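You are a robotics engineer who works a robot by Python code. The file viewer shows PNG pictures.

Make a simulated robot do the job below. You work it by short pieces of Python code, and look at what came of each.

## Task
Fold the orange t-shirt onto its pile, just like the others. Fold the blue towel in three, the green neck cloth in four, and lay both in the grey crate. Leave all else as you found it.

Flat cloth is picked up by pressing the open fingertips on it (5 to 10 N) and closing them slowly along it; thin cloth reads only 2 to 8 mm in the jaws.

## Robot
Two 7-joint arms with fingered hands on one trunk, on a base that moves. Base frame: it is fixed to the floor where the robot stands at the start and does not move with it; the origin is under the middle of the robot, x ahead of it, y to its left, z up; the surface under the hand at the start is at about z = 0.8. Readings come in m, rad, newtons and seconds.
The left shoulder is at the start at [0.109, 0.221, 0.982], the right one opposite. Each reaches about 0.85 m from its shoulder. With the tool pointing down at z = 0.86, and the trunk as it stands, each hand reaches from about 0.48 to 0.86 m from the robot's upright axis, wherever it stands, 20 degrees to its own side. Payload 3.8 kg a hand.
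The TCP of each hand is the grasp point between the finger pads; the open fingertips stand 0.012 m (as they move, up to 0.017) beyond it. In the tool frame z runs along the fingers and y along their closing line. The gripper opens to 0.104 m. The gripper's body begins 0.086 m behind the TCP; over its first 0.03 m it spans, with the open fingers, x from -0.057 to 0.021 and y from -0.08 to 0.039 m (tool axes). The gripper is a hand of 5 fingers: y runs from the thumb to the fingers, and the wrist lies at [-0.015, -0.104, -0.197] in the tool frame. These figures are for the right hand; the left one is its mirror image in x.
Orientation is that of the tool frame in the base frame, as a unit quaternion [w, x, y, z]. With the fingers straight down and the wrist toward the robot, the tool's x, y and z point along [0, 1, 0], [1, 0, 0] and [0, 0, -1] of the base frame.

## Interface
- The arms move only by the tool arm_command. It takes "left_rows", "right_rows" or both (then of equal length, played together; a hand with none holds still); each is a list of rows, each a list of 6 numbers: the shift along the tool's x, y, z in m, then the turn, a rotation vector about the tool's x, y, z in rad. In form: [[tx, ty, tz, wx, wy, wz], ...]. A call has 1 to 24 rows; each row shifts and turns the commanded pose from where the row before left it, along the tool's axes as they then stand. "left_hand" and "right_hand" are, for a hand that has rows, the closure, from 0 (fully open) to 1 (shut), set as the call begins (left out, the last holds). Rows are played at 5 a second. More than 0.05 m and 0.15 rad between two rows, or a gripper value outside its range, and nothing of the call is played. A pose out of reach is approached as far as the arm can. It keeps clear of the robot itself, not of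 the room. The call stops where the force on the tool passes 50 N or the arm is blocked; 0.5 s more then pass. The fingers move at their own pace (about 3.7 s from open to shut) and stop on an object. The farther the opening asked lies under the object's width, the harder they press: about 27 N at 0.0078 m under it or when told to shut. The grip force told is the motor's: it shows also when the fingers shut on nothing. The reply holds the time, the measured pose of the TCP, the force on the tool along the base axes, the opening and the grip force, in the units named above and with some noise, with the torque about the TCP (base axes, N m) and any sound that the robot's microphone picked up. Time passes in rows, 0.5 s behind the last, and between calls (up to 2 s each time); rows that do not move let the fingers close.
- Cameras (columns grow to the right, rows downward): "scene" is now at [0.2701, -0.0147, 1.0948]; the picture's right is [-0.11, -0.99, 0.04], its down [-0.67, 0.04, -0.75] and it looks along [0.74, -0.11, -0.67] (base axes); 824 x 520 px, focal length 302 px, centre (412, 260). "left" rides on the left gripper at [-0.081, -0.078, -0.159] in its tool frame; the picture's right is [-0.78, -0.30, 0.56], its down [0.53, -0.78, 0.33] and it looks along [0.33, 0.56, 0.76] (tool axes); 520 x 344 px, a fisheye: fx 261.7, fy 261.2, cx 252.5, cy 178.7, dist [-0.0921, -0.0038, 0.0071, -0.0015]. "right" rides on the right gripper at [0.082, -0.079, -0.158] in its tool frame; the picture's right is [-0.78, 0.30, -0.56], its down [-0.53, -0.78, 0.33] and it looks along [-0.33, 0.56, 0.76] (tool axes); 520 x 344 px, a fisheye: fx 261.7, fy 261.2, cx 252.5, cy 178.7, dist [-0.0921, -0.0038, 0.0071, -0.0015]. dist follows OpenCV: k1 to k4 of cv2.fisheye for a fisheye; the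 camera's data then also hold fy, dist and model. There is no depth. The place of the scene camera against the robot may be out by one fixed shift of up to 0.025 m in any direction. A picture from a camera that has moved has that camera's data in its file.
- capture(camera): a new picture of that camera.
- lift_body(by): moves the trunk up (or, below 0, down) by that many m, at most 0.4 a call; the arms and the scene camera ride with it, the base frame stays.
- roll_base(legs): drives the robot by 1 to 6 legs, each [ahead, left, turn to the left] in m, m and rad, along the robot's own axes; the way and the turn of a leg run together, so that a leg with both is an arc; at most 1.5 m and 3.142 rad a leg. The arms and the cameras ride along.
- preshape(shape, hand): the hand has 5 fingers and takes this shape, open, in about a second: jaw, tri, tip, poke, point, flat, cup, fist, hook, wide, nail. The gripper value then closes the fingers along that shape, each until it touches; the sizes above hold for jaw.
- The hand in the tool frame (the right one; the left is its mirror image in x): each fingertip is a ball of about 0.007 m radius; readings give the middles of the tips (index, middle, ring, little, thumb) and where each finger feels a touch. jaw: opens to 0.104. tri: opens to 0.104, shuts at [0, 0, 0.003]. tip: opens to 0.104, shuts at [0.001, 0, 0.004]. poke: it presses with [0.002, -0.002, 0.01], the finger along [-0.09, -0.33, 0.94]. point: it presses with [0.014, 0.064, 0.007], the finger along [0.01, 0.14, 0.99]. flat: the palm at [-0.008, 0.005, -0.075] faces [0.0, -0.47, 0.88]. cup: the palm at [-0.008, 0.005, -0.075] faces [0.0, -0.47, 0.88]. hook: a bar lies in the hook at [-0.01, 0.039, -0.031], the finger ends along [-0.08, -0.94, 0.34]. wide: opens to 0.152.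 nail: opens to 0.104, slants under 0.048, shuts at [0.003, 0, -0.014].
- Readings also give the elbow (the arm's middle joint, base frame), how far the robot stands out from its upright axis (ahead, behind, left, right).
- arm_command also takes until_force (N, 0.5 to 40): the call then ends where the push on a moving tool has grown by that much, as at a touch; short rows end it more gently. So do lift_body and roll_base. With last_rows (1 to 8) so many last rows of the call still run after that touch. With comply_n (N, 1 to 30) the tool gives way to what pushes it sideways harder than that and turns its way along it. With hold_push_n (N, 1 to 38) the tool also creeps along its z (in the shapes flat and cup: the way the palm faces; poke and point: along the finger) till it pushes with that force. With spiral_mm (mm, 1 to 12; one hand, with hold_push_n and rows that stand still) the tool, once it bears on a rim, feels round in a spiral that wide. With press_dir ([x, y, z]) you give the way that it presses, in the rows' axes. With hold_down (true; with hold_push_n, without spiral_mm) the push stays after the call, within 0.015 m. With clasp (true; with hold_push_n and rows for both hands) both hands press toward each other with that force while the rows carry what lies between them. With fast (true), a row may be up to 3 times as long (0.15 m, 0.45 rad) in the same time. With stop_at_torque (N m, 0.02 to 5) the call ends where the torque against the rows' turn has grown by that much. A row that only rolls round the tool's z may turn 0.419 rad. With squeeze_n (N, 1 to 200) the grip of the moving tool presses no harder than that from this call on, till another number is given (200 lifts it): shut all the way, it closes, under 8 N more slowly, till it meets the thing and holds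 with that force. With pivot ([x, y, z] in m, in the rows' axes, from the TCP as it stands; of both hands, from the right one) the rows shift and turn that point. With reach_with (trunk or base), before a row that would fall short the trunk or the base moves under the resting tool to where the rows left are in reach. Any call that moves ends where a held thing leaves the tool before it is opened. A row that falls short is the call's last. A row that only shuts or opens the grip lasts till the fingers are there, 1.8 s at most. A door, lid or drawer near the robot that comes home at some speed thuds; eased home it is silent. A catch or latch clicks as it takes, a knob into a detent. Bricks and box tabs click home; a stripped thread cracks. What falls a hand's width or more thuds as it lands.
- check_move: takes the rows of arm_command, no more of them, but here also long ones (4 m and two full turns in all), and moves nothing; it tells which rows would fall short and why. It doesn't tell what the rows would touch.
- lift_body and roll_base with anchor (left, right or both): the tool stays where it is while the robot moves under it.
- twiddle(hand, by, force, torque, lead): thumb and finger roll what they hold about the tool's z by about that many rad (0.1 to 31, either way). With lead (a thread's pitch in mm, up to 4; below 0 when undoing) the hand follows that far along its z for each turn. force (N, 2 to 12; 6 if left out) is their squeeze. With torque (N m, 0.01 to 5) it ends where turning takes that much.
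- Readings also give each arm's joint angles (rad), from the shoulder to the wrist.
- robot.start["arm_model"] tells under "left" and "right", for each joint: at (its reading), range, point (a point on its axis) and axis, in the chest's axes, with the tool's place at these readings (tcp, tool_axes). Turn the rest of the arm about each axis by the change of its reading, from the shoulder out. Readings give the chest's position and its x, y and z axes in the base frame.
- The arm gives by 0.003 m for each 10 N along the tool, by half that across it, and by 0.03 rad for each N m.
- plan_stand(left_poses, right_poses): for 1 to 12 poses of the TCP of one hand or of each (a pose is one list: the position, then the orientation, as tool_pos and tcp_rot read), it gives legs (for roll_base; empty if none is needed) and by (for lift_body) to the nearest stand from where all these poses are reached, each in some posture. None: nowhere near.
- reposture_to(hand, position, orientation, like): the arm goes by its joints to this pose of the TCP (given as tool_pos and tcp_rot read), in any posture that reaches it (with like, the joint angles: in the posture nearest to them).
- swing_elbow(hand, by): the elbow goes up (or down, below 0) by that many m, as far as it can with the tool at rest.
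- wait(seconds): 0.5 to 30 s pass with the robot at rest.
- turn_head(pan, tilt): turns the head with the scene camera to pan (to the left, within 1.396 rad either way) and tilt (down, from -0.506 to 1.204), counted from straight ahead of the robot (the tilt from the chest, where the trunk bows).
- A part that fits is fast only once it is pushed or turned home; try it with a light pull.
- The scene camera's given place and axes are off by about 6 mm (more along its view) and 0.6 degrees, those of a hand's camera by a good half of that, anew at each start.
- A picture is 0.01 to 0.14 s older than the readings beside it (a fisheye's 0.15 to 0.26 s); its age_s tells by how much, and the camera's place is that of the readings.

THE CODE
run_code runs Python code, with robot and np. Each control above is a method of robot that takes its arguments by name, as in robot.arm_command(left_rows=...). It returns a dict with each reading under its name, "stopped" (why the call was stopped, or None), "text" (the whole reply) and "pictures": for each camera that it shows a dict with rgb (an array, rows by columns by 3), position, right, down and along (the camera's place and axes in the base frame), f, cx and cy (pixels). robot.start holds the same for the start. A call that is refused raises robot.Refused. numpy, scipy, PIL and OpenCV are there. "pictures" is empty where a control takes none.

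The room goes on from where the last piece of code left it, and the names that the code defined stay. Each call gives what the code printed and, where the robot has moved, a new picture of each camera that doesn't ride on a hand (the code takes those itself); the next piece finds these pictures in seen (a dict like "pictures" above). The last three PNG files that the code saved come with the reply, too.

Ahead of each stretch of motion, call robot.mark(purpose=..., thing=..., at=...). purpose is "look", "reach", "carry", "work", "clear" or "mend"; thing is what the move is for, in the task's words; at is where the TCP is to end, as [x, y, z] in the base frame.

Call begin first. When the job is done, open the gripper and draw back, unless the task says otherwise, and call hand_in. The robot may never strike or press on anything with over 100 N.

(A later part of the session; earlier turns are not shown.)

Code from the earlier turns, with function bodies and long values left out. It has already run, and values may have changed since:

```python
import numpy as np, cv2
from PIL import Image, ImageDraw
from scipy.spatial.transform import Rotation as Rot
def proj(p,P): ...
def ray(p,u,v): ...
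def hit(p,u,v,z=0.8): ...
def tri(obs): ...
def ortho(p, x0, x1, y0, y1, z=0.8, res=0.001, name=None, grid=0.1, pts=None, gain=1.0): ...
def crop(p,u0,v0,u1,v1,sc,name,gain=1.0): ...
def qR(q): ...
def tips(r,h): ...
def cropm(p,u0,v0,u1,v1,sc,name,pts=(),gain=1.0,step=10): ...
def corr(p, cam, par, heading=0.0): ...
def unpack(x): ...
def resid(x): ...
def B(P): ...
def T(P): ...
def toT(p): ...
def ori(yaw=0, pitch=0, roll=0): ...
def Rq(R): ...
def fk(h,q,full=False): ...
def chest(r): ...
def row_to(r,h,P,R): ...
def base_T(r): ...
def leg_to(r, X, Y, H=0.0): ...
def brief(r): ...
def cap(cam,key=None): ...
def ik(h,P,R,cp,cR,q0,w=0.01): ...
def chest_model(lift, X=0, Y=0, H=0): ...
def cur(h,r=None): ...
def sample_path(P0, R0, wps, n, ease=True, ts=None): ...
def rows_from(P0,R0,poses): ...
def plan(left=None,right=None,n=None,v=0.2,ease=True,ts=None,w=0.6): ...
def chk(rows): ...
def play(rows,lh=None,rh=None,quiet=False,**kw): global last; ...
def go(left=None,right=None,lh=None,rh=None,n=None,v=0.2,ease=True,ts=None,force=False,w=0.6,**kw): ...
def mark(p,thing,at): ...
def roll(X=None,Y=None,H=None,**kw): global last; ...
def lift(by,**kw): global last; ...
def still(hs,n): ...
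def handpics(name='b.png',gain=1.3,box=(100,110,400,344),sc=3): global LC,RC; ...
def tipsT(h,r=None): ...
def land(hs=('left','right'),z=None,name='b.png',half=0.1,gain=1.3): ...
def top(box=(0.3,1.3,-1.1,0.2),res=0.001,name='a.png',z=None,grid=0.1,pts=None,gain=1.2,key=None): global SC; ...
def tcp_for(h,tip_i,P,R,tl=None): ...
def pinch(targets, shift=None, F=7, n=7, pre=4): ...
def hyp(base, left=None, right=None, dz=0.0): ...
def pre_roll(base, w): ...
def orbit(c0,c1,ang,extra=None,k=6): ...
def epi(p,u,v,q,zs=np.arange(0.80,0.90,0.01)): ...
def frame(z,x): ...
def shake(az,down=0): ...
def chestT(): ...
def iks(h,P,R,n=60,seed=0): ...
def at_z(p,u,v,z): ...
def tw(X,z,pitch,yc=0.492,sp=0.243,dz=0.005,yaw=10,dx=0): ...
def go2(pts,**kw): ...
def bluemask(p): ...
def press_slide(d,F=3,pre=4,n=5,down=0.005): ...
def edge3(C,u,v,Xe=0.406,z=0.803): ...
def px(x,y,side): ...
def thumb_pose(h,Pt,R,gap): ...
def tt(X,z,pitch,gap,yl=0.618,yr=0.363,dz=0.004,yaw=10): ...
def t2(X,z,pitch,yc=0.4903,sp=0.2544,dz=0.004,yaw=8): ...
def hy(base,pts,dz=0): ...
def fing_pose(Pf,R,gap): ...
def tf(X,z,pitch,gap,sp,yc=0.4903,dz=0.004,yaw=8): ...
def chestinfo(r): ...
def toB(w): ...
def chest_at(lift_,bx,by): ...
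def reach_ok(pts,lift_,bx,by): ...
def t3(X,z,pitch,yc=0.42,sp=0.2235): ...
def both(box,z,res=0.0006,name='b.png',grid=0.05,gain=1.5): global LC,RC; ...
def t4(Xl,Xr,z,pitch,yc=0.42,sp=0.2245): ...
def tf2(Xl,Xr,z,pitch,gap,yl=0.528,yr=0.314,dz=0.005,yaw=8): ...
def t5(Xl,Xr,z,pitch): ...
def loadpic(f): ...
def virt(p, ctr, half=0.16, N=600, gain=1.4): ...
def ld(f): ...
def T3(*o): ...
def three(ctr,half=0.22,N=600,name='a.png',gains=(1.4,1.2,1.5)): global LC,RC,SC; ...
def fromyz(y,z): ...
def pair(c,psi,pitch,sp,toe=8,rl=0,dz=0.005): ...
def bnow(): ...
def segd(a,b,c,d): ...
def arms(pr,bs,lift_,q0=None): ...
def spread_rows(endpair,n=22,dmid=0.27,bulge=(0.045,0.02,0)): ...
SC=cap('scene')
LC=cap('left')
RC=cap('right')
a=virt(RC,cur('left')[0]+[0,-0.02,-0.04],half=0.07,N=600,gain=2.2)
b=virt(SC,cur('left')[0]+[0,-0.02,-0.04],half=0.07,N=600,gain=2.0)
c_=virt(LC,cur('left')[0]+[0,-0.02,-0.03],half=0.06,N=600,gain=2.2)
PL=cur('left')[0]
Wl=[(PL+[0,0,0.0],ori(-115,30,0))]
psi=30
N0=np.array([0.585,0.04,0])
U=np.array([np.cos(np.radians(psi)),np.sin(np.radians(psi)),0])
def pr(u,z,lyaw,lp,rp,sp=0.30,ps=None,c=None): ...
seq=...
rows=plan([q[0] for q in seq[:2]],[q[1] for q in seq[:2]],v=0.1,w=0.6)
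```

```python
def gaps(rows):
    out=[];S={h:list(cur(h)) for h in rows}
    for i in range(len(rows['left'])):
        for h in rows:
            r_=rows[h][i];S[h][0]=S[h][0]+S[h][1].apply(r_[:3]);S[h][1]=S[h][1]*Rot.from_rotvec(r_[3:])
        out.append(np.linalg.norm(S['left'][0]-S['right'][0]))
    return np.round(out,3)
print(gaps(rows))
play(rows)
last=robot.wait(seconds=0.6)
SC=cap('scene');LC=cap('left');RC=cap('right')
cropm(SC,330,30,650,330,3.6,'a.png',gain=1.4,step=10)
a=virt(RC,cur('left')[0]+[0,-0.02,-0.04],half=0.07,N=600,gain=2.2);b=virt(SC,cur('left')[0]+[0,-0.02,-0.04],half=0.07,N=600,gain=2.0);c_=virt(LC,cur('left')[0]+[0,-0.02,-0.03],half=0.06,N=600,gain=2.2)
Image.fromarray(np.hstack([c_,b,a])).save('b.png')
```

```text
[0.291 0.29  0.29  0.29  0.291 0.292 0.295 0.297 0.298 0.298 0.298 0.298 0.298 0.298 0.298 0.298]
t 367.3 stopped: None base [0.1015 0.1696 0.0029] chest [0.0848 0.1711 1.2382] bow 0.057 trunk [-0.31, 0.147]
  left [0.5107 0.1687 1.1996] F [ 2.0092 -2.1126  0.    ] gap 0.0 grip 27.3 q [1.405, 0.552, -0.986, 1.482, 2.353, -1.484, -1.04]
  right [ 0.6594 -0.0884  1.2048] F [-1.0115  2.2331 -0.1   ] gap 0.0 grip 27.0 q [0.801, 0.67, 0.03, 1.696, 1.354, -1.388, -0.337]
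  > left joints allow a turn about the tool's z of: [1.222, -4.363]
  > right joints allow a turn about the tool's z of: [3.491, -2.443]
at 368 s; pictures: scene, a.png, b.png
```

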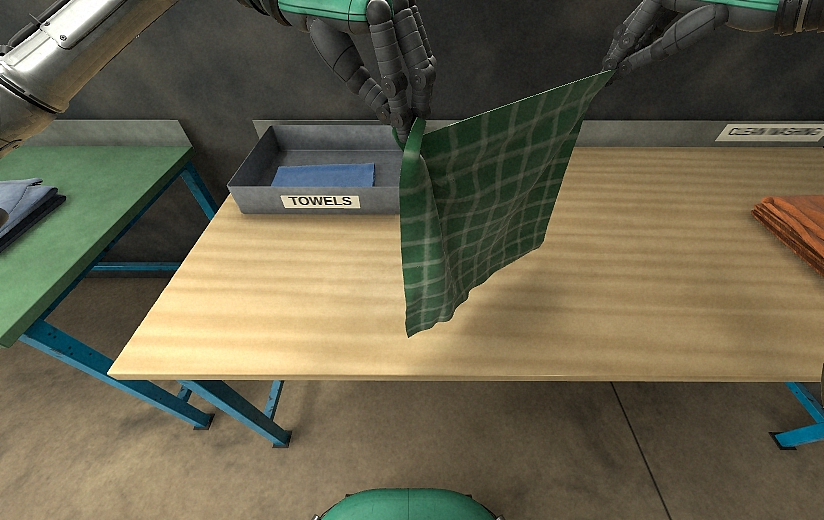

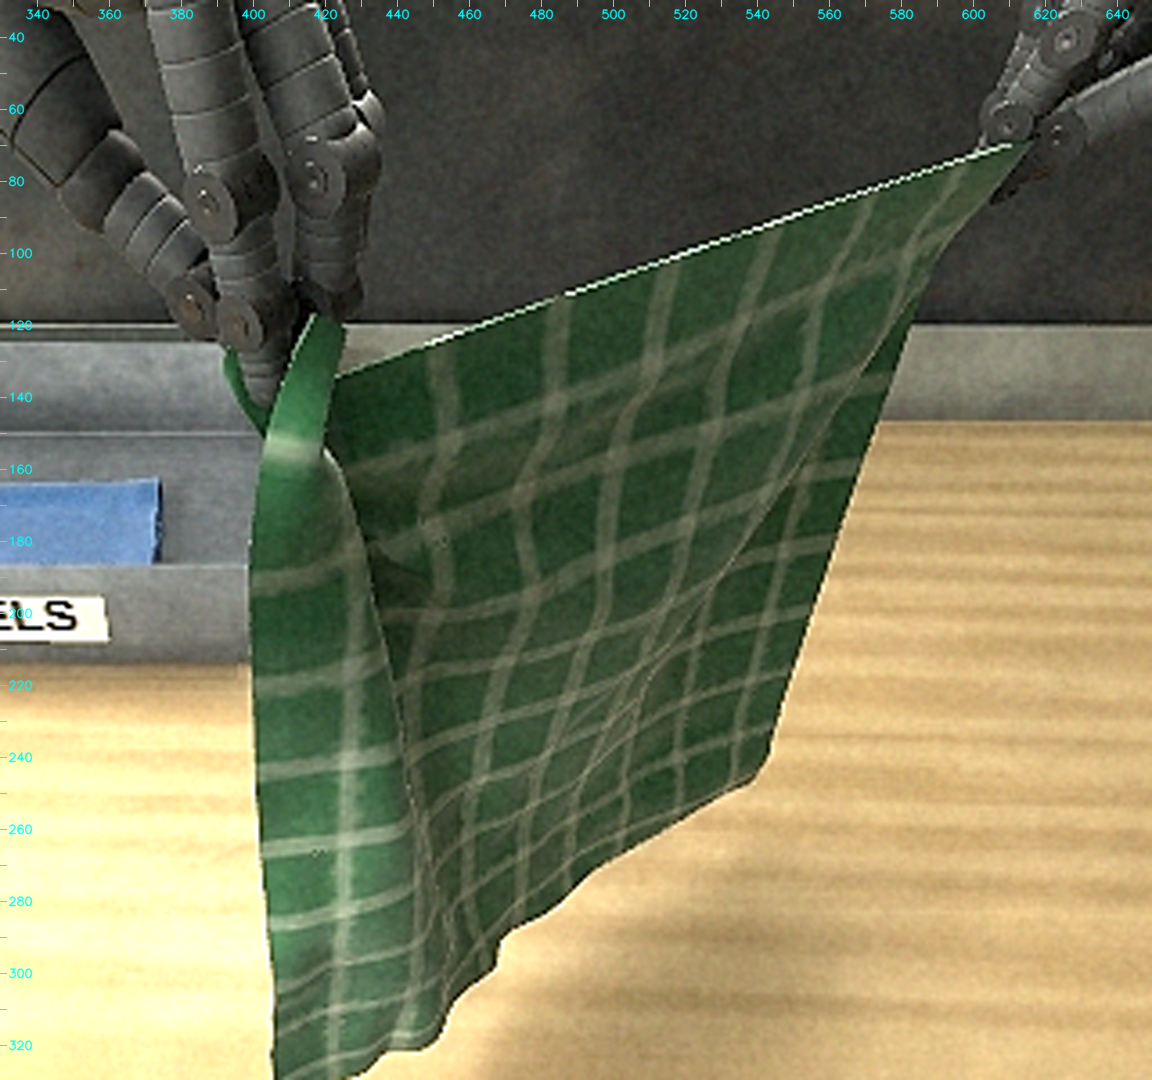

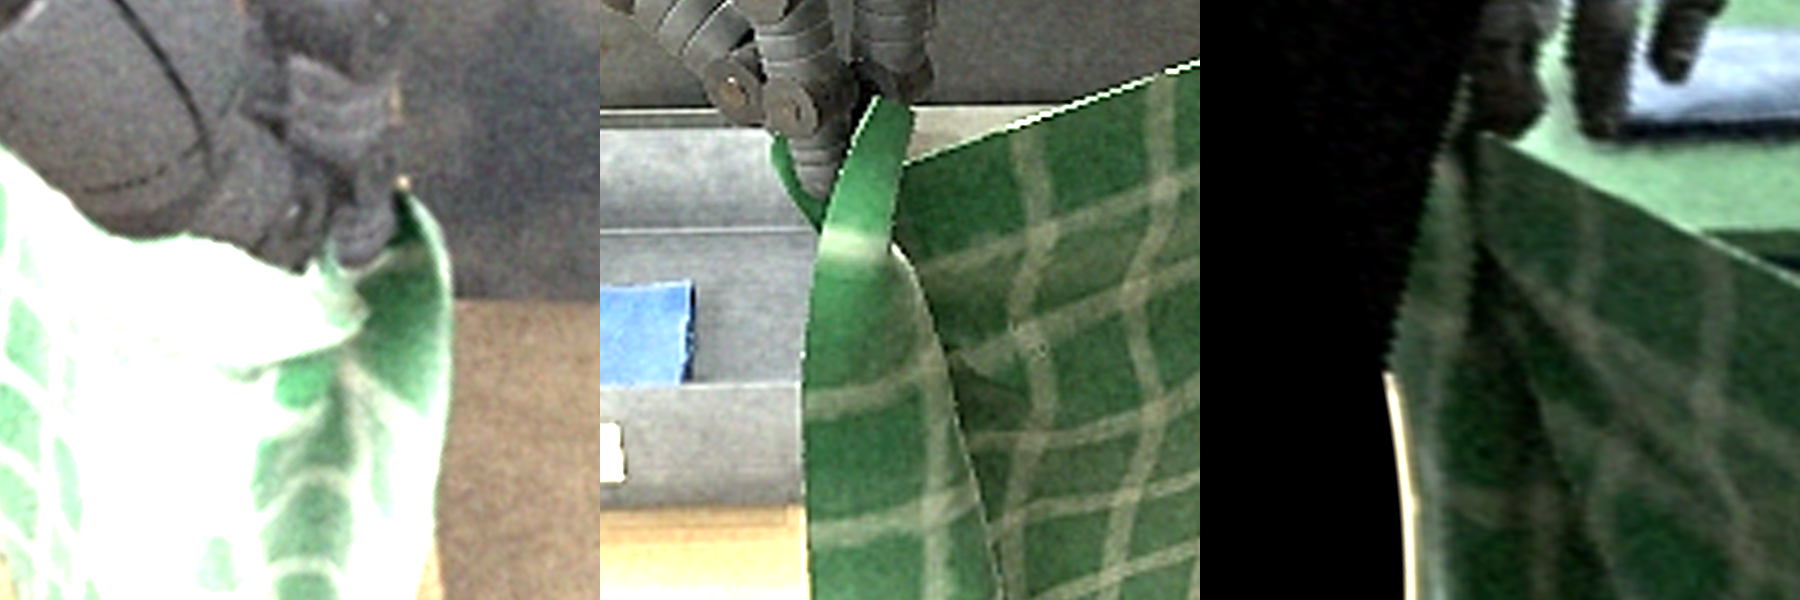

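```python
SC=cap('scene');LC=cap('left');RC=cap('right')
Image.fromarray(np.clip(np.hstack([LC['rgb'],RC['rgb']*1.6]),0,255).astype(np.uint8)).resize((1768,585)).save('b.png')
o=np.array(SC['position']); PL,PR=cur('left')[0],cur('right')[0]
n_=U
for uv in ((408,337),(447,321),(489,274),(542,246)):
    d=ray(SC,*uv); print(uv,o+d*np.dot((PL+PR)/2-o,n_)/np.dot(d,n_))
cropm(SC,390,210,570,350,7,'a.png',gain=1.5,step=10)
```

```text
(408, 337) [0.5122 0.1664 0.795 ]
(447, 321) [0.5585 0.0863 0.7767]
(489, 274) [0.602  0.0109 0.8775]
(542, 246) [ 0.6706 -0.108   0.885 ]
at 368 s; pictures: b.png, a.png
```

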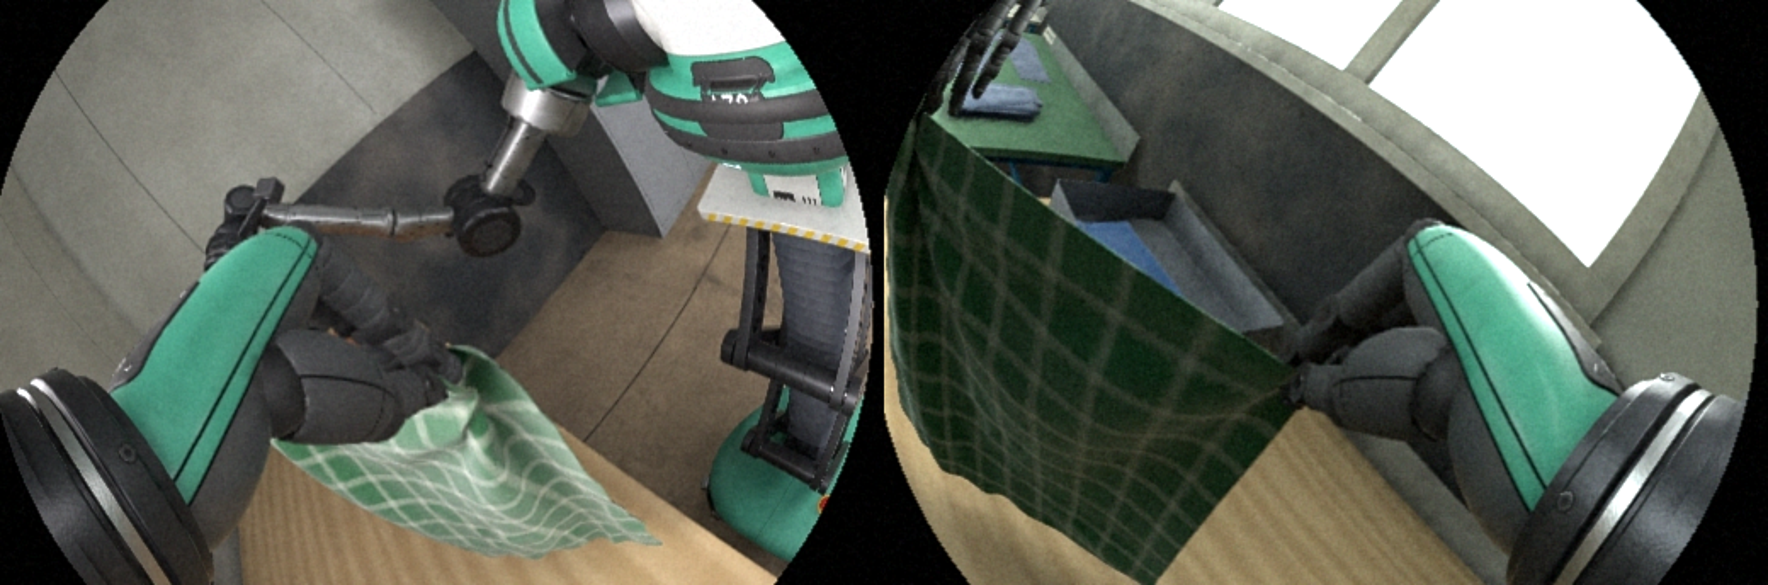

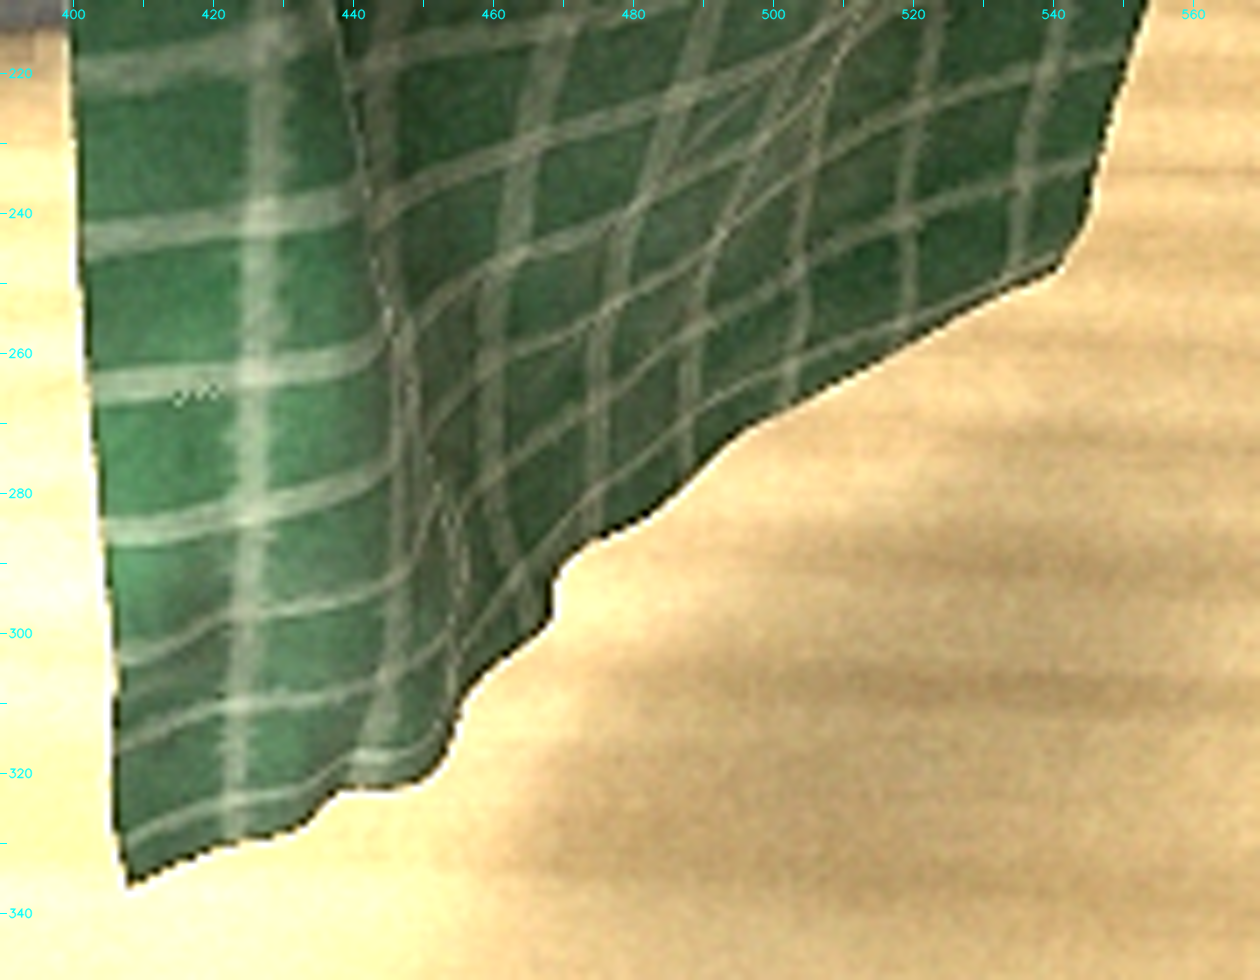

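```python
print(T3((SC,408,336),(LC,389,320)))
print(T3((SC,541,248),(RC,157,345)))
print(T3((SC,408,336),(RC,35,276)))
for nm,C in (('L',LC),('R',RC)): print(nm,C['position'])
a=cropm(LC,140,200,420,344,3.2,None,gain=1.0,step=20);b=cropm(RC,0,200,280,344,3.2,None,gain=2.5,step=20)
Image.fromarray(np.hstack([a,b])).save('a.png')
```

```text
(array([0.4869, 0.1674, 0.8438]), 1.4)
(array([ 0.6886, -0.1152,  0.8642]), 1.6)
(array([0.5381, 0.1579, 0.7281]), 6.6)
L [0.5055 0.3348 1.303 ]
R [ 0.5068 -0.1329  1.3079]
at 368 s; pictures: a.png
```

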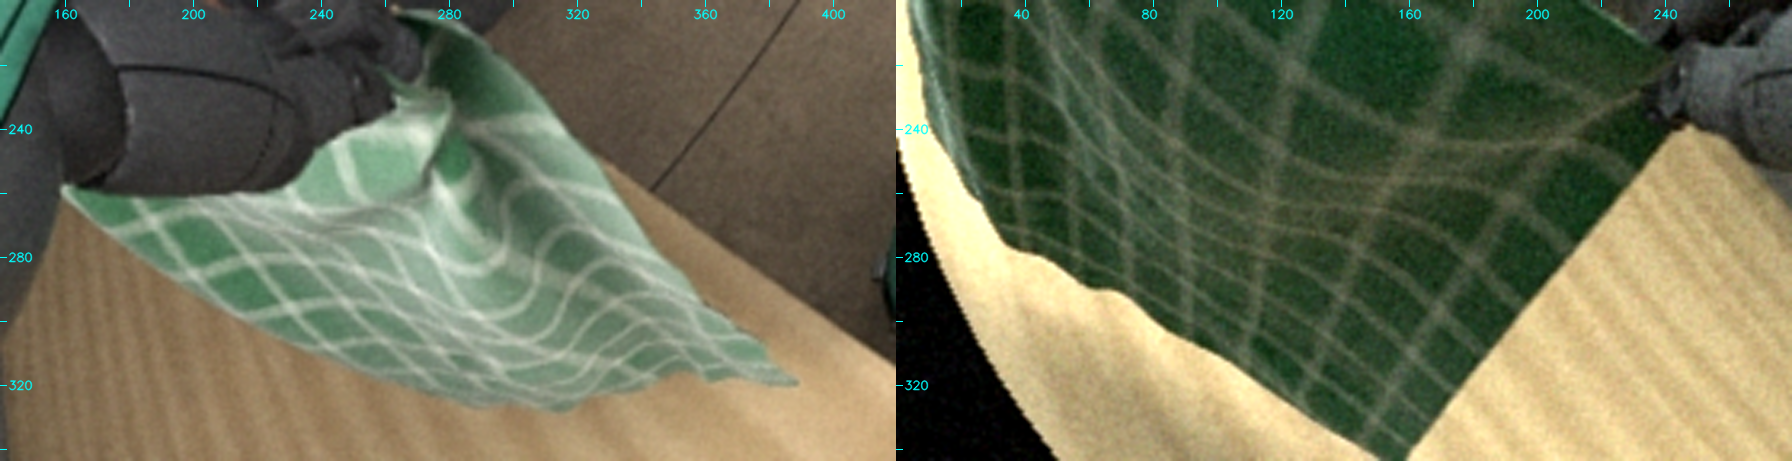

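```python
def pr(u,z,lyaw,lp,rp,sp=0.295,du=0.0,dzr=-0.012,ds=0.0):
    v=np.array([-U[1],U[0],0])
    a,b=pair(N0+U*u+v*ds+[0,0,z],psi,rp,sp,rl=6,dz=dzr)
    return (a[0],ori(lyaw,lp,0)),(b[0]+U*du,b[1])
seq=[pr(0.012,1.157,-117,28,31),pr(0.075,1.107,-110,27,36),pr(0.14,1.047,-101,26,42),pr(0.198,0.988,-93,25,47)]
rows=plan([q[0] for q in seq],[q[1] for q in seq],v=0.11,w=0.6);t=chk(rows);print(len(rows['left']),t[:400],gaps(rows))
if 'every row' in t:
    mark('work','green neck cloth',seq[-1][0][0])
    play(rows)
    top(box=(0.42,0.92,-0.2,0.38),z=0.802,res=0.0006,grid=0.05,pts=[cur('left')[0],cur('right')[0]])
    LC=cap('left');RC=cap('right')
    Image.fromarray(np.clip(np.hstack([LC['rgb']*1.2,RC['rgb']*1.6]),0,255).astype(np.uint8)).resize((1768,585)).save('b.png')
```

```text
19 every row is in reach [0.297 0.296 0.296 0.295 0.295 0.295 0.295 0.295 0.295 0.295 0.295 0.295 0.295 0.295 0.295 0.295 0.295 0.295 0.295]
t 372.8 stopped: None base [0.1015 0.1696 0.0029] chest [0.0846 0.1713 1.2381] bow 0.057 trunk [-0.31, 0.147]
  left [0.6831 0.2665 0.9884] F [ 0.9874 -0.2916  0.1   ] gap 0.0 grip 27.0 q [1.234, 0.452, -1.045, 0.784, 2.159, -1.395, -1.506]
  right [0.8286 0.0117 0.976 ] F [-0.1848  0.3686  0.2   ] gap 0.0 grip 27.5 q [0.901, 0.169, 0.019, 0.71, 1.545, -0.894, -1.429]
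  > left joints allow a turn about the tool's z of: [0.175, -3.665]
  > right joints allow a turn about the tool's z of: [2.618, -0.175]
at 373 s; pictures: scene, a.png, b.png
```

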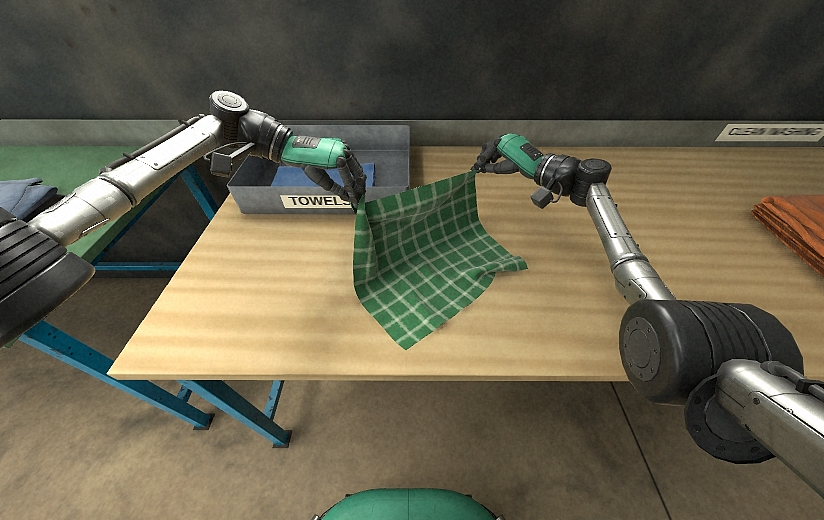

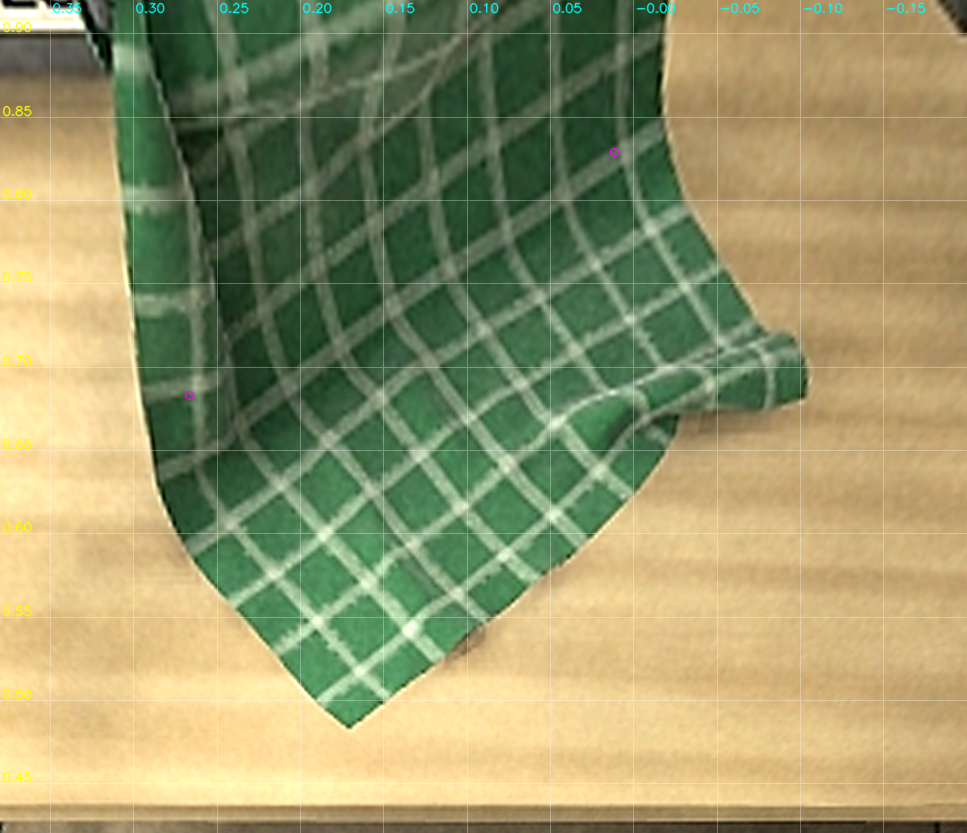

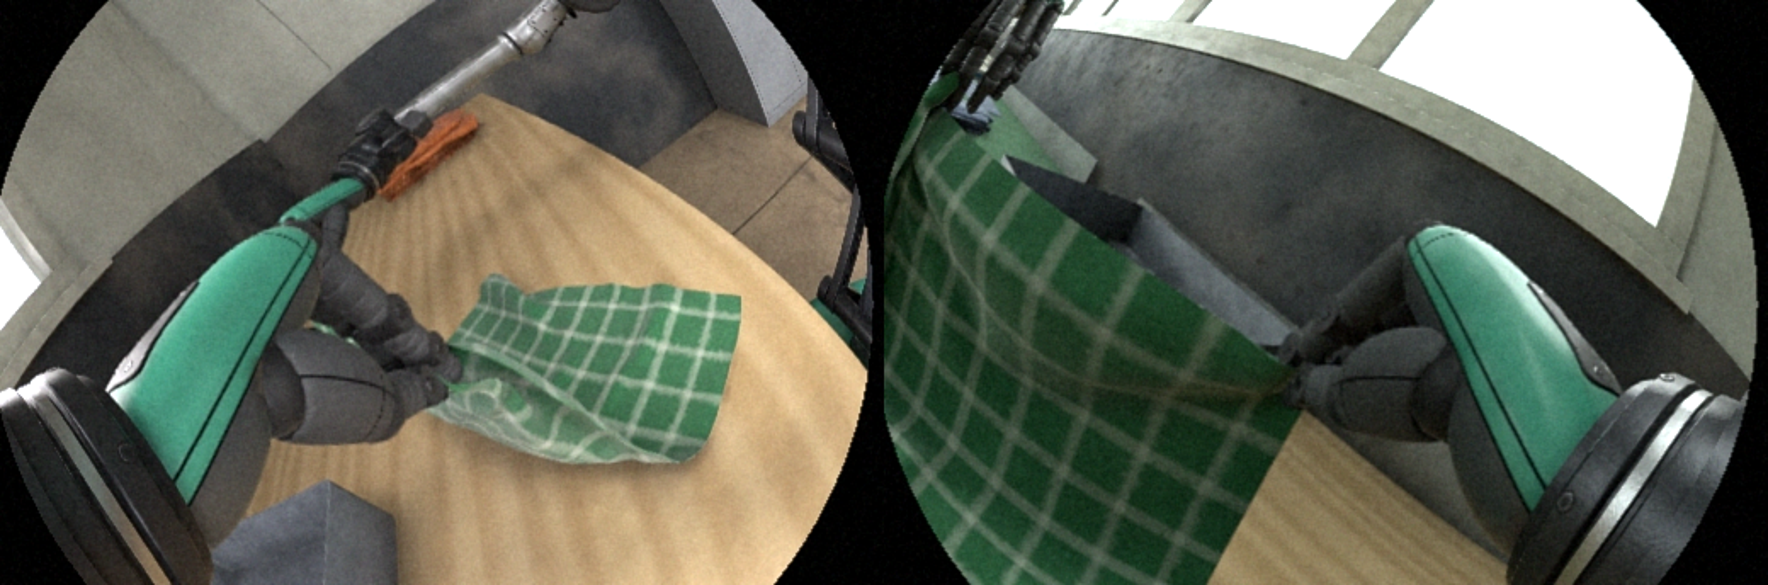

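```python
SC=cap('scene');LC=cap('left')
a=virt(SC,[0.69,-0.06,0.81],half=0.08,N=800,gain=1.4);b=virt(LC,[0.69,-0.06,0.81],half=0.08,N=800,gain=1.4)
Image.fromarray(np.hstack([a,b])).save('a.png')
```

```text
at 373 s; pictures: a.png
```

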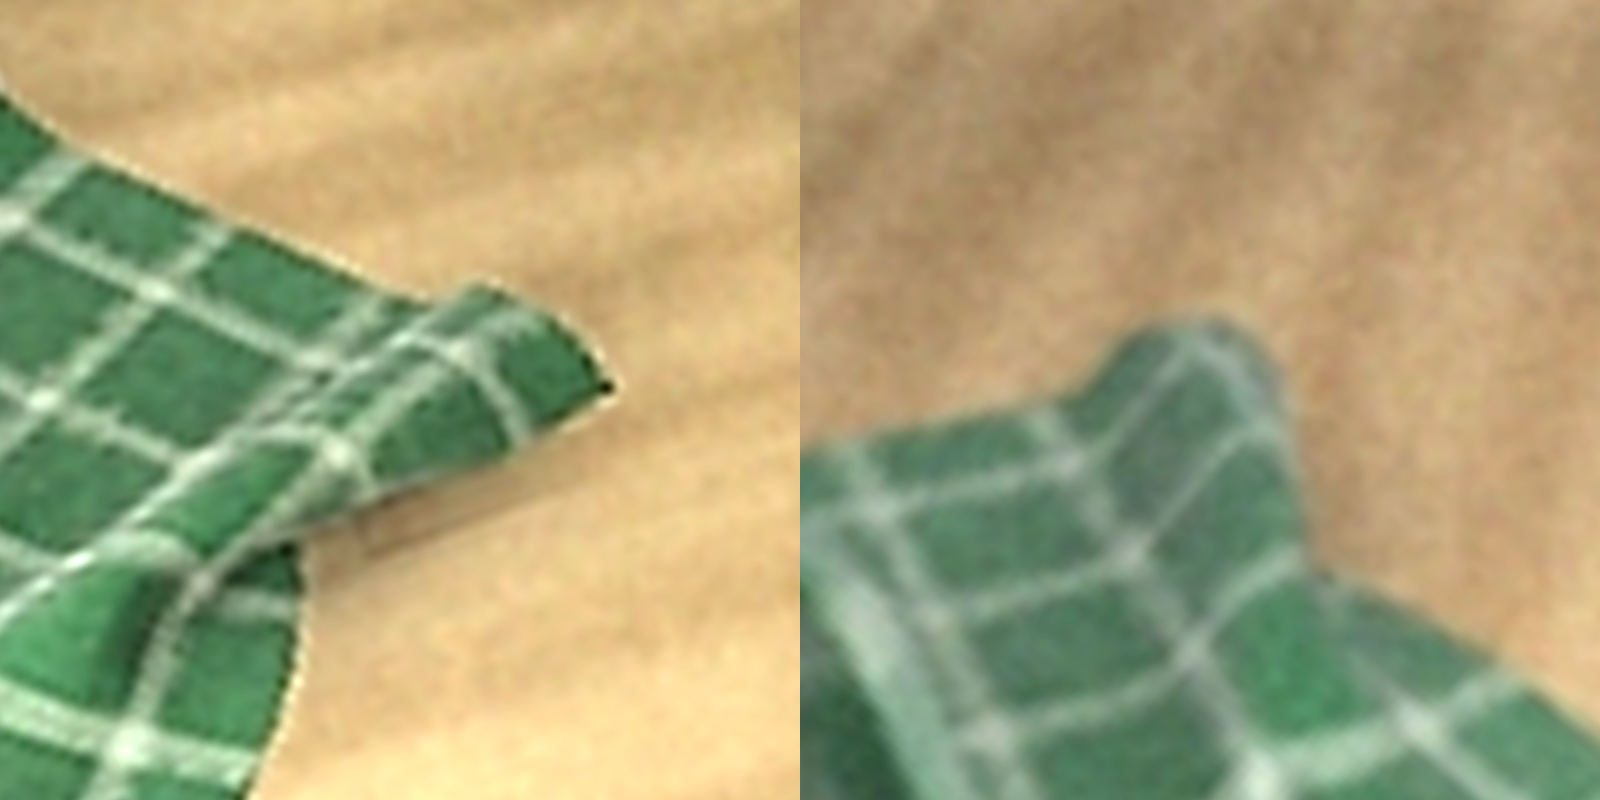

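```python
PL,RL=cur('left');PR,RR=cur('right')
for dx,pp,z in ((0.055,64,0.975),(0.05,66,0.985),(0.045,66,0.99),(0.04,66,0.99)):
    QR=np.array([PR[0]+dx,PR[1]+0.005,z]); v=np.array([-np.sin(np.radians(38)),np.cos(np.radians(38)),0]); QL=QR+v*0.294; QL[2]=z+0.012
    rows=plan([(QL,ori(-88,27,0))],[(QR,ori(28,pp,6))],v=0.08);t=chk(rows);print(QL,QR,gaps(rows),t[:200])
    if 'every row' in t: break
```

```text
[0.7026 0.2484 0.987 ] [0.8836 0.0167 0.975 ] [0.293 0.293 0.293 0.294 0.294] right hand would fall short: row 3, 4, 5 (row 3: the arm is stretched; short by 0.003 m and 0.017 rad; the last pose is in reach with the trunk moved by -0.15 m; with reach_with the robot looks for a 
[0.6976 0.2484 0.997 ] [0.8786 0.0167 0.985 ] [0.293 0.293 0.294 0.294] right hand would fall short: row 3, 4 (row 3: the arm is stretched; short by 0.007 m and 0.052 rad; the last pose is in reach with the trunk moved by -0.1 m; with reach_with the robot looks for a plac
[0.6926 0.2484 1.002 ] [0.8736 0.0167 0.99  ] [0.293 0.293 0.294 0.294] right hand would fall short: row 4 (row 4: the arm is stretched; short by 0.01 m and 0.07 rad; the last pose is in reach with the trunk moved by -0.1 m; with reach_with the robot looks for a place fro
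[0.6876 0.2484 1.002 ] [0.8686 0.0167 0.99  ] [0.293 0.293 0.294 0.294] right hand would fall short: row 4 (row 4: the arm is stretched; short by 0.005 m and 0.035 rad; the last pose is in reach with the trunk moved by -0.1 m; with reach_with the robot looks for a place f
at 373 s; pictures: scene
```

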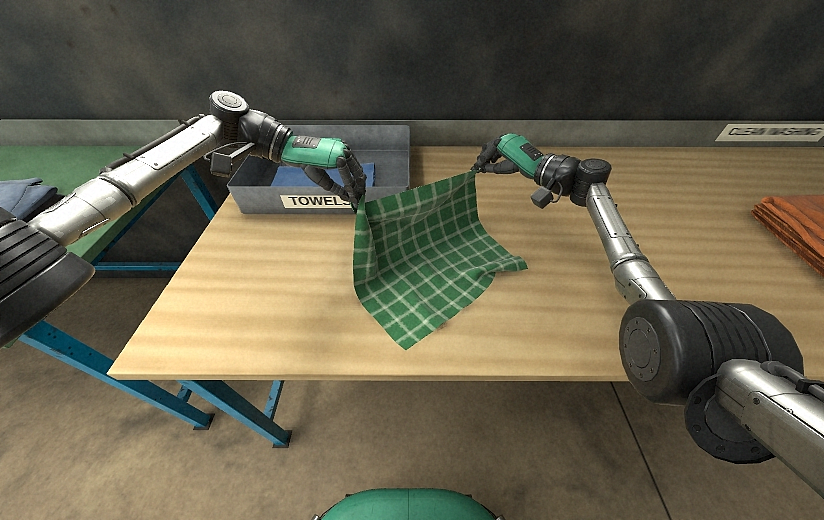

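```python
roll(X=0.168,Y=0.165)
top(box=(0.42,0.92,-0.2,0.38),z=0.802,res=0.0006,grid=0.05,pts=[cur('left')[0],cur('right')[0]])
LC=cap('left')
a=virt(SC,[0.72,-0.05,0.81],half=0.09,N=600,gain=1.4);b=virt(LC,[0.72,-0.05,0.81],half=0.09,N=600,gain=1.4)
Image.fromarray(np.hstack([a,b])).save('b.png')
```

```text
t 374.6 stopped: None base [ 0.1641  0.1626 -0.0001] chest [0.1527 0.1664 1.238 ] bow 0.059 trunk [-0.309, 0.147]
  left [0.7503 0.2612 0.9873] F [ 0.9438 -0.0964 -0.1   ] gap 0.0 grip 26.7 q [1.234, 0.449, -1.045, 0.78, 2.159, -1.398, -1.504]
  right [0.8965 0.0066 0.9748] F [ 0.0861  0.5316 -0.1   ] gap 0.0 grip 26.8 q [0.902, 0.169, 0.019, 0.705, 1.546, -0.894, -1.431]
at 375 s; pictures: scene, a.png, b.png
```

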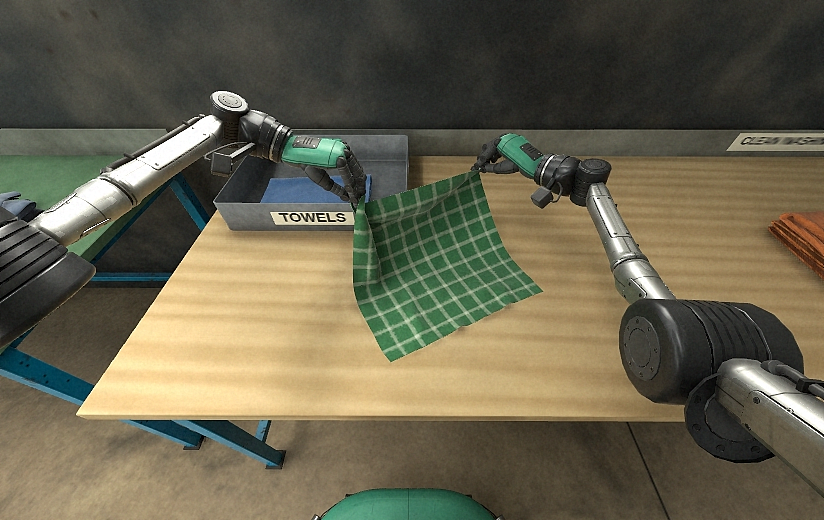

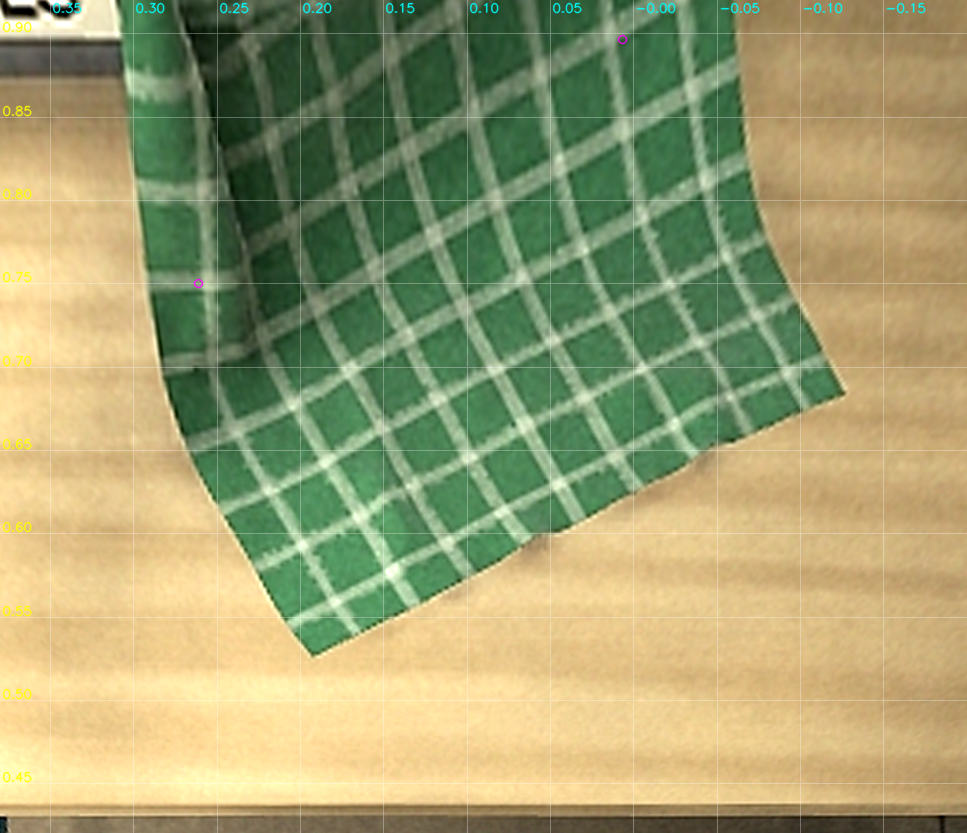

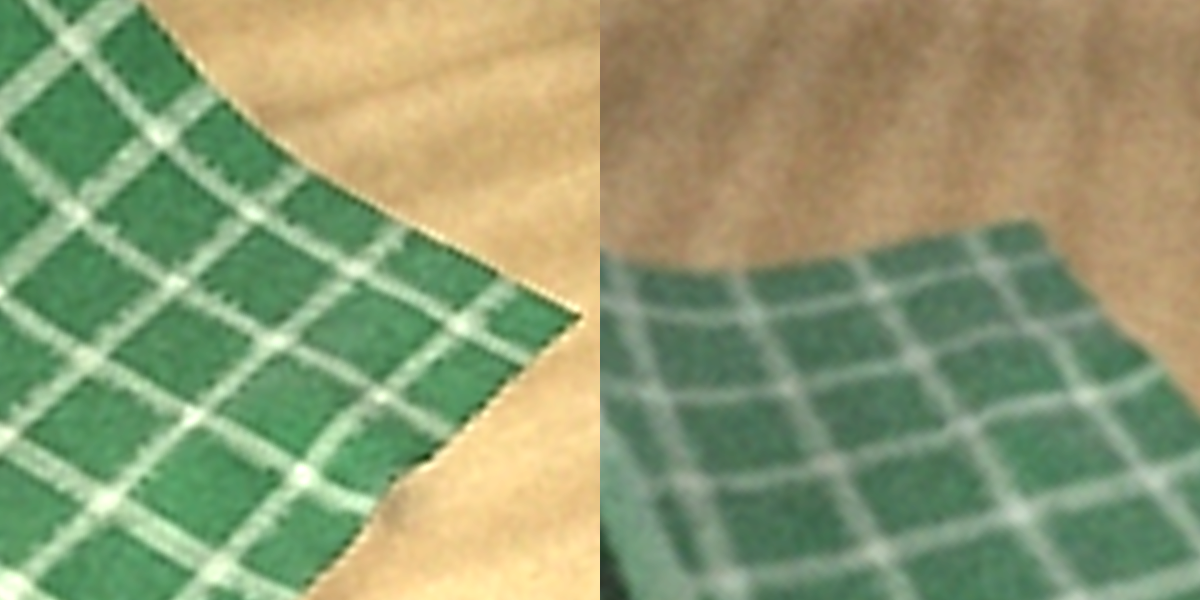

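```python
CL=np.array([0.526,0.192,0]);CR=np.array([0.684,-0.127,0]); v=(CL-CR)/np.linalg.norm(CL-CR); Uh=np.array([v[1],-v[0],0])
psi=28.5;U=np.array([np.cos(np.radians(psi)),np.sin(np.radians(psi)),0])
TR=CR+v*0.018+Uh*0.016; TL=TR+v*0.2945-Uh*0.010
print(TL,TR)
def fb(u,hh,lyaw,lp,rp):
    k=hh/0.17
    return (TL+U*u+[0,0,0.801+hh],ori(lyaw,lp,0)),(TR+U*(u-0.010*k)+[0,0,0.801+hh+0.005-0.017*k],ori(psi+8,rp,5))
seq=[fb(0.178,0.172,-98,24,46),fb(0.122,0.150,-105,22,45),fb(0.072,0.115,-111,20,44),fb(0.028,0.066,-116,18,43),fb(0.004,0.028,-118,17,42)]
rows=plan([q[0] for q in seq],[q[1] for q in seq],v=0.11,w=0.6);t=chk(rows);print(len(rows['left']),t[:400],gaps(rows))
if 'every row' in t:
    mark('work','green neck cloth',seq[-1][0][0])
    play(rows)
    top(box=(0.45,0.90,-0.2,0.35),z=0.803,res=0.0005,grid=0.05,pts=[cur('left')[0],cur('right')[0]])
    LC=cap('left');RC=cap('right')
    Image.fromarray(np.clip(np.hstack([LC['rgb']*1.2,RC['rgb']*1.6]),0,255).astype(np.uint8)).resize((1768,585)).save('b.png')
```

```text
[0.5507 0.1557 0.    ] [ 0.6903 -0.1038  0.    ]
17 every row is in reach [0.294 0.295 0.295 0.295 0.295 0.295 0.295 0.295 0.295 0.295 0.295 0.295 0.295 0.295 0.295 0.295 0.295]
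t 378.8 stopped: None base [ 0.1638  0.1625 -0.0001] chest [0.1512 0.1661 1.2377] bow 0.058 trunk [-0.309, 0.147]
  left [0.5526 0.1577 0.8298] F [ 1.1504 -0.5626  0.5   ] gap 0.0 grip 26.7 q [0.916, 0.501, -1.255, 1.347, 1.951, -1.204, -1.545]
  right [ 0.691  -0.1024  0.8318] F [-0.0781  1.7245  0.2   ] gap 0.0 grip 26.6 q [0.113, 0.3, 0.253, 1.36, 1.67, -1.004, -1.475]
  > left joints allow a turn about the tool's z of: [1.92, -0.873]
  > right joints allow a turn about the tool's z of: [1.222, -2.094]
at 380 s; pictures: scene, a.png, b.png
```

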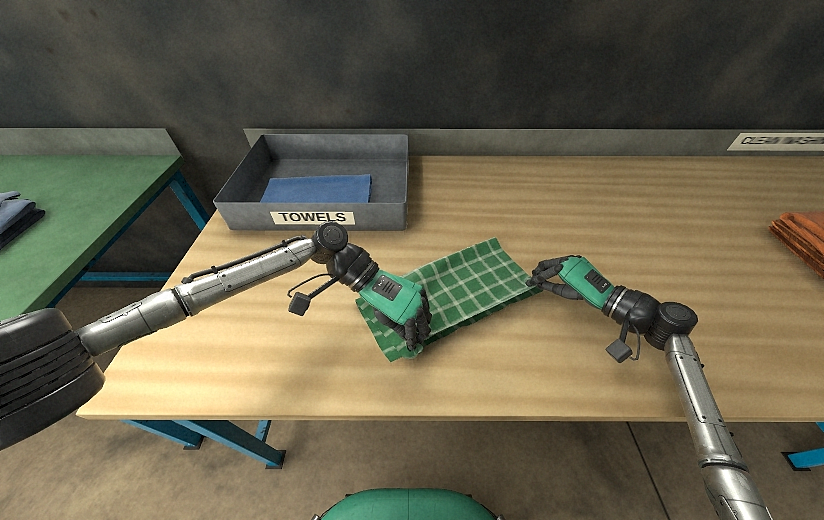

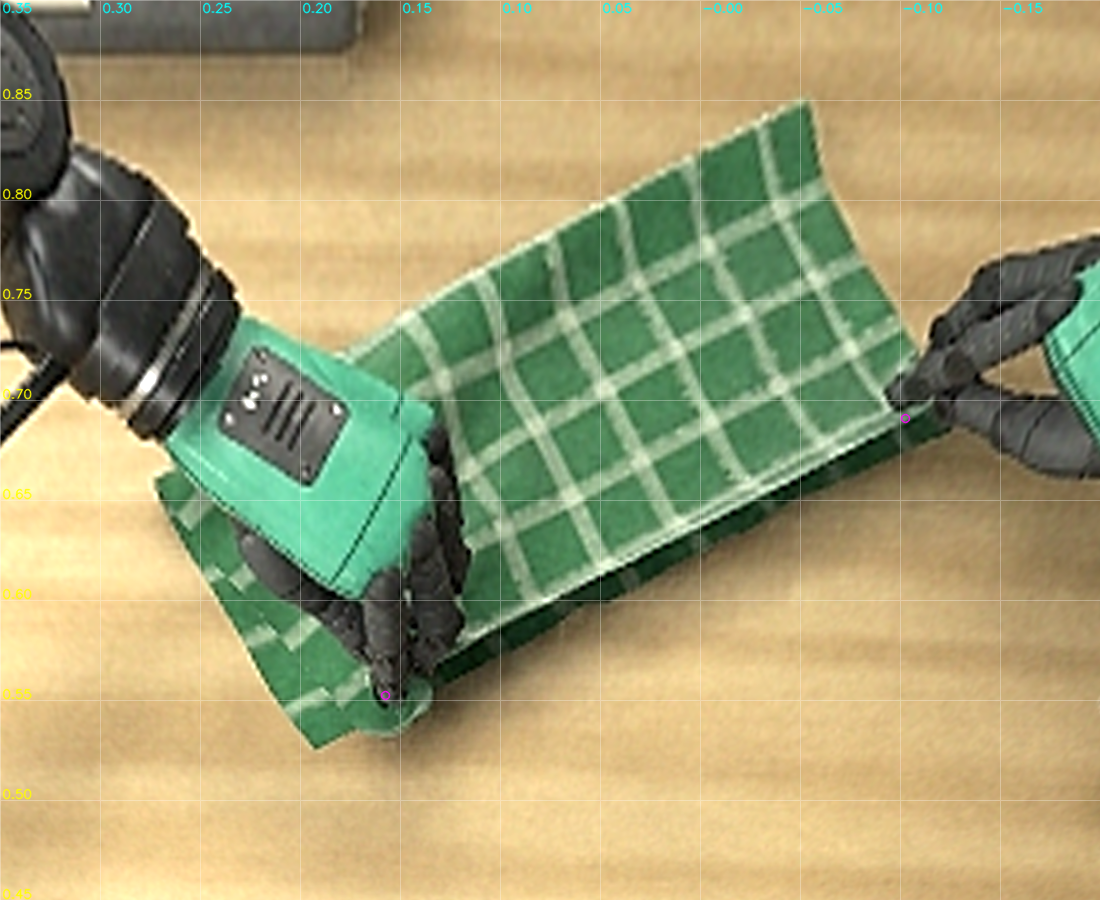

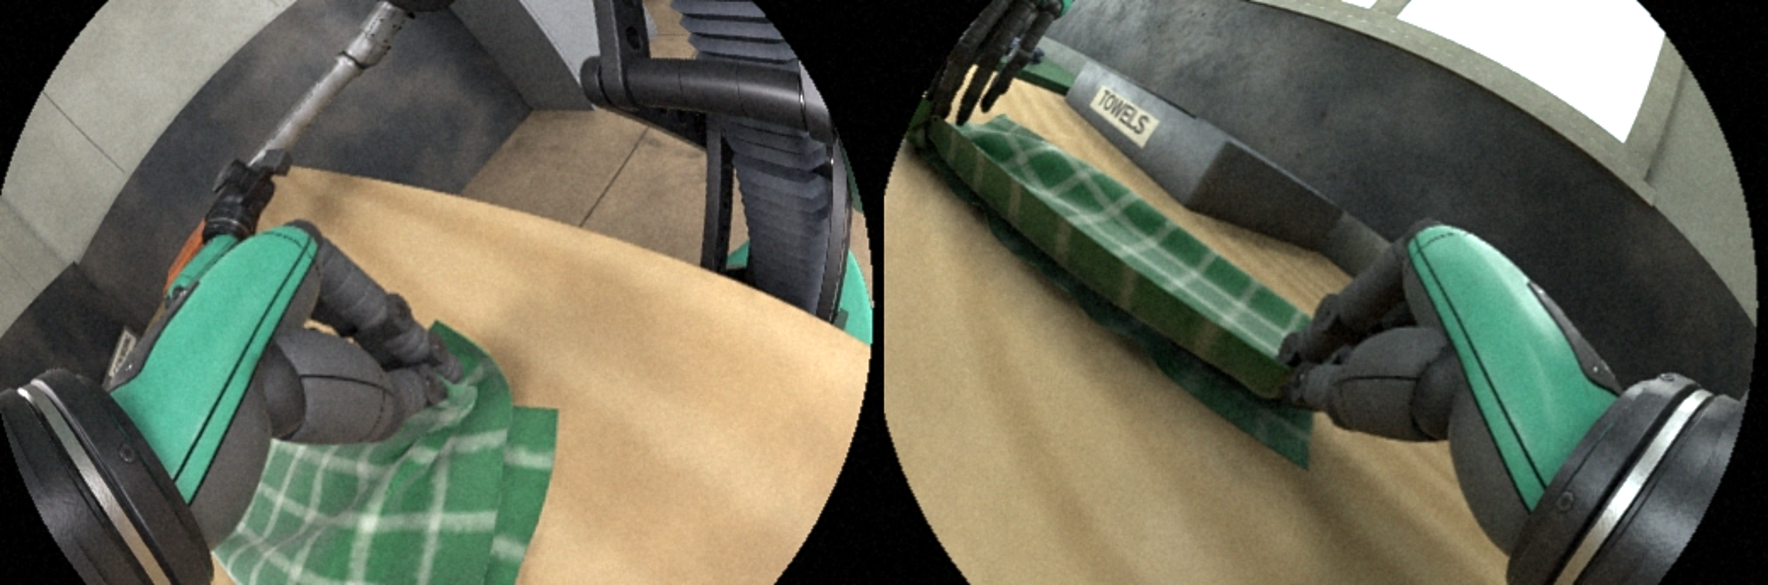

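```python
PL,RL=cur('left');PR,RR=cur('right')
g=0.02
Wl=[(PL+[0,0,-0.004]+v*0.002,RL)]*3+[(PL+v*t_-Uh*0.004*min(1,t_/0.02)+[0,0,-0.006],RL) for t_ in (0.008,0.018,0.03,0.042,0.054,0.066,0.075)]
Wl+= [(PL+v*0.085+[0,0,0.008],RL),(PL+v*0.09+[0,0,0.03],RL)]
Wr=[(PR+np.array([0,0,-0.005])*min(1,k/3),RR) for k in range(1,len(Wl)+1)]
rows={'left':rows_from(PL,RL,Wl),'right':rows_from(PR,RR,Wr)};print(chk(rows))
play(rows,lh=1-g/0.104)
top(box=(0.45,0.90,-0.2,0.35),z=0.803,res=0.0005,grid=0.05,pts=[cur('left')[0],cur('right')[0]])
LC=cap('left');RC=cap('right')
Image.fromarray(np.clip(np.hstack([LC['rgb']*1.2,RC['rgb']*1.6]),0,255).astype(np.uint8)).resize((1768,585)).save('b.png')
```

```text
every row is in reach
t 383.1 stopped: None base [ 0.1638  0.1625 -0.0001] chest [0.1514 0.1661 1.2376] bow 0.058 trunk [-0.309, 0.147]
  left [0.5133 0.238  0.8597] F [ 0.9438 -0.0964 -0.1   ] gap 0.0216 grip 0.0 q [0.857, 0.812, -1.199, 1.653, 2.009, -1.227, -1.538]
  right [ 0.6917 -0.1029  0.8272] F [0.1297 0.3364 0.2   ] gap 0.0 grip 27.0 q [0.12, 0.297, 0.253, 1.34, 1.674, -1.005, -1.492]
  > left joints allow a turn about the tool's z of: [2.094, -1.047]
  > right joints allow a turn about the tool's z of: [1.222, -2.094]
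at 383 s; pictures: scene, a.png, b.png
```

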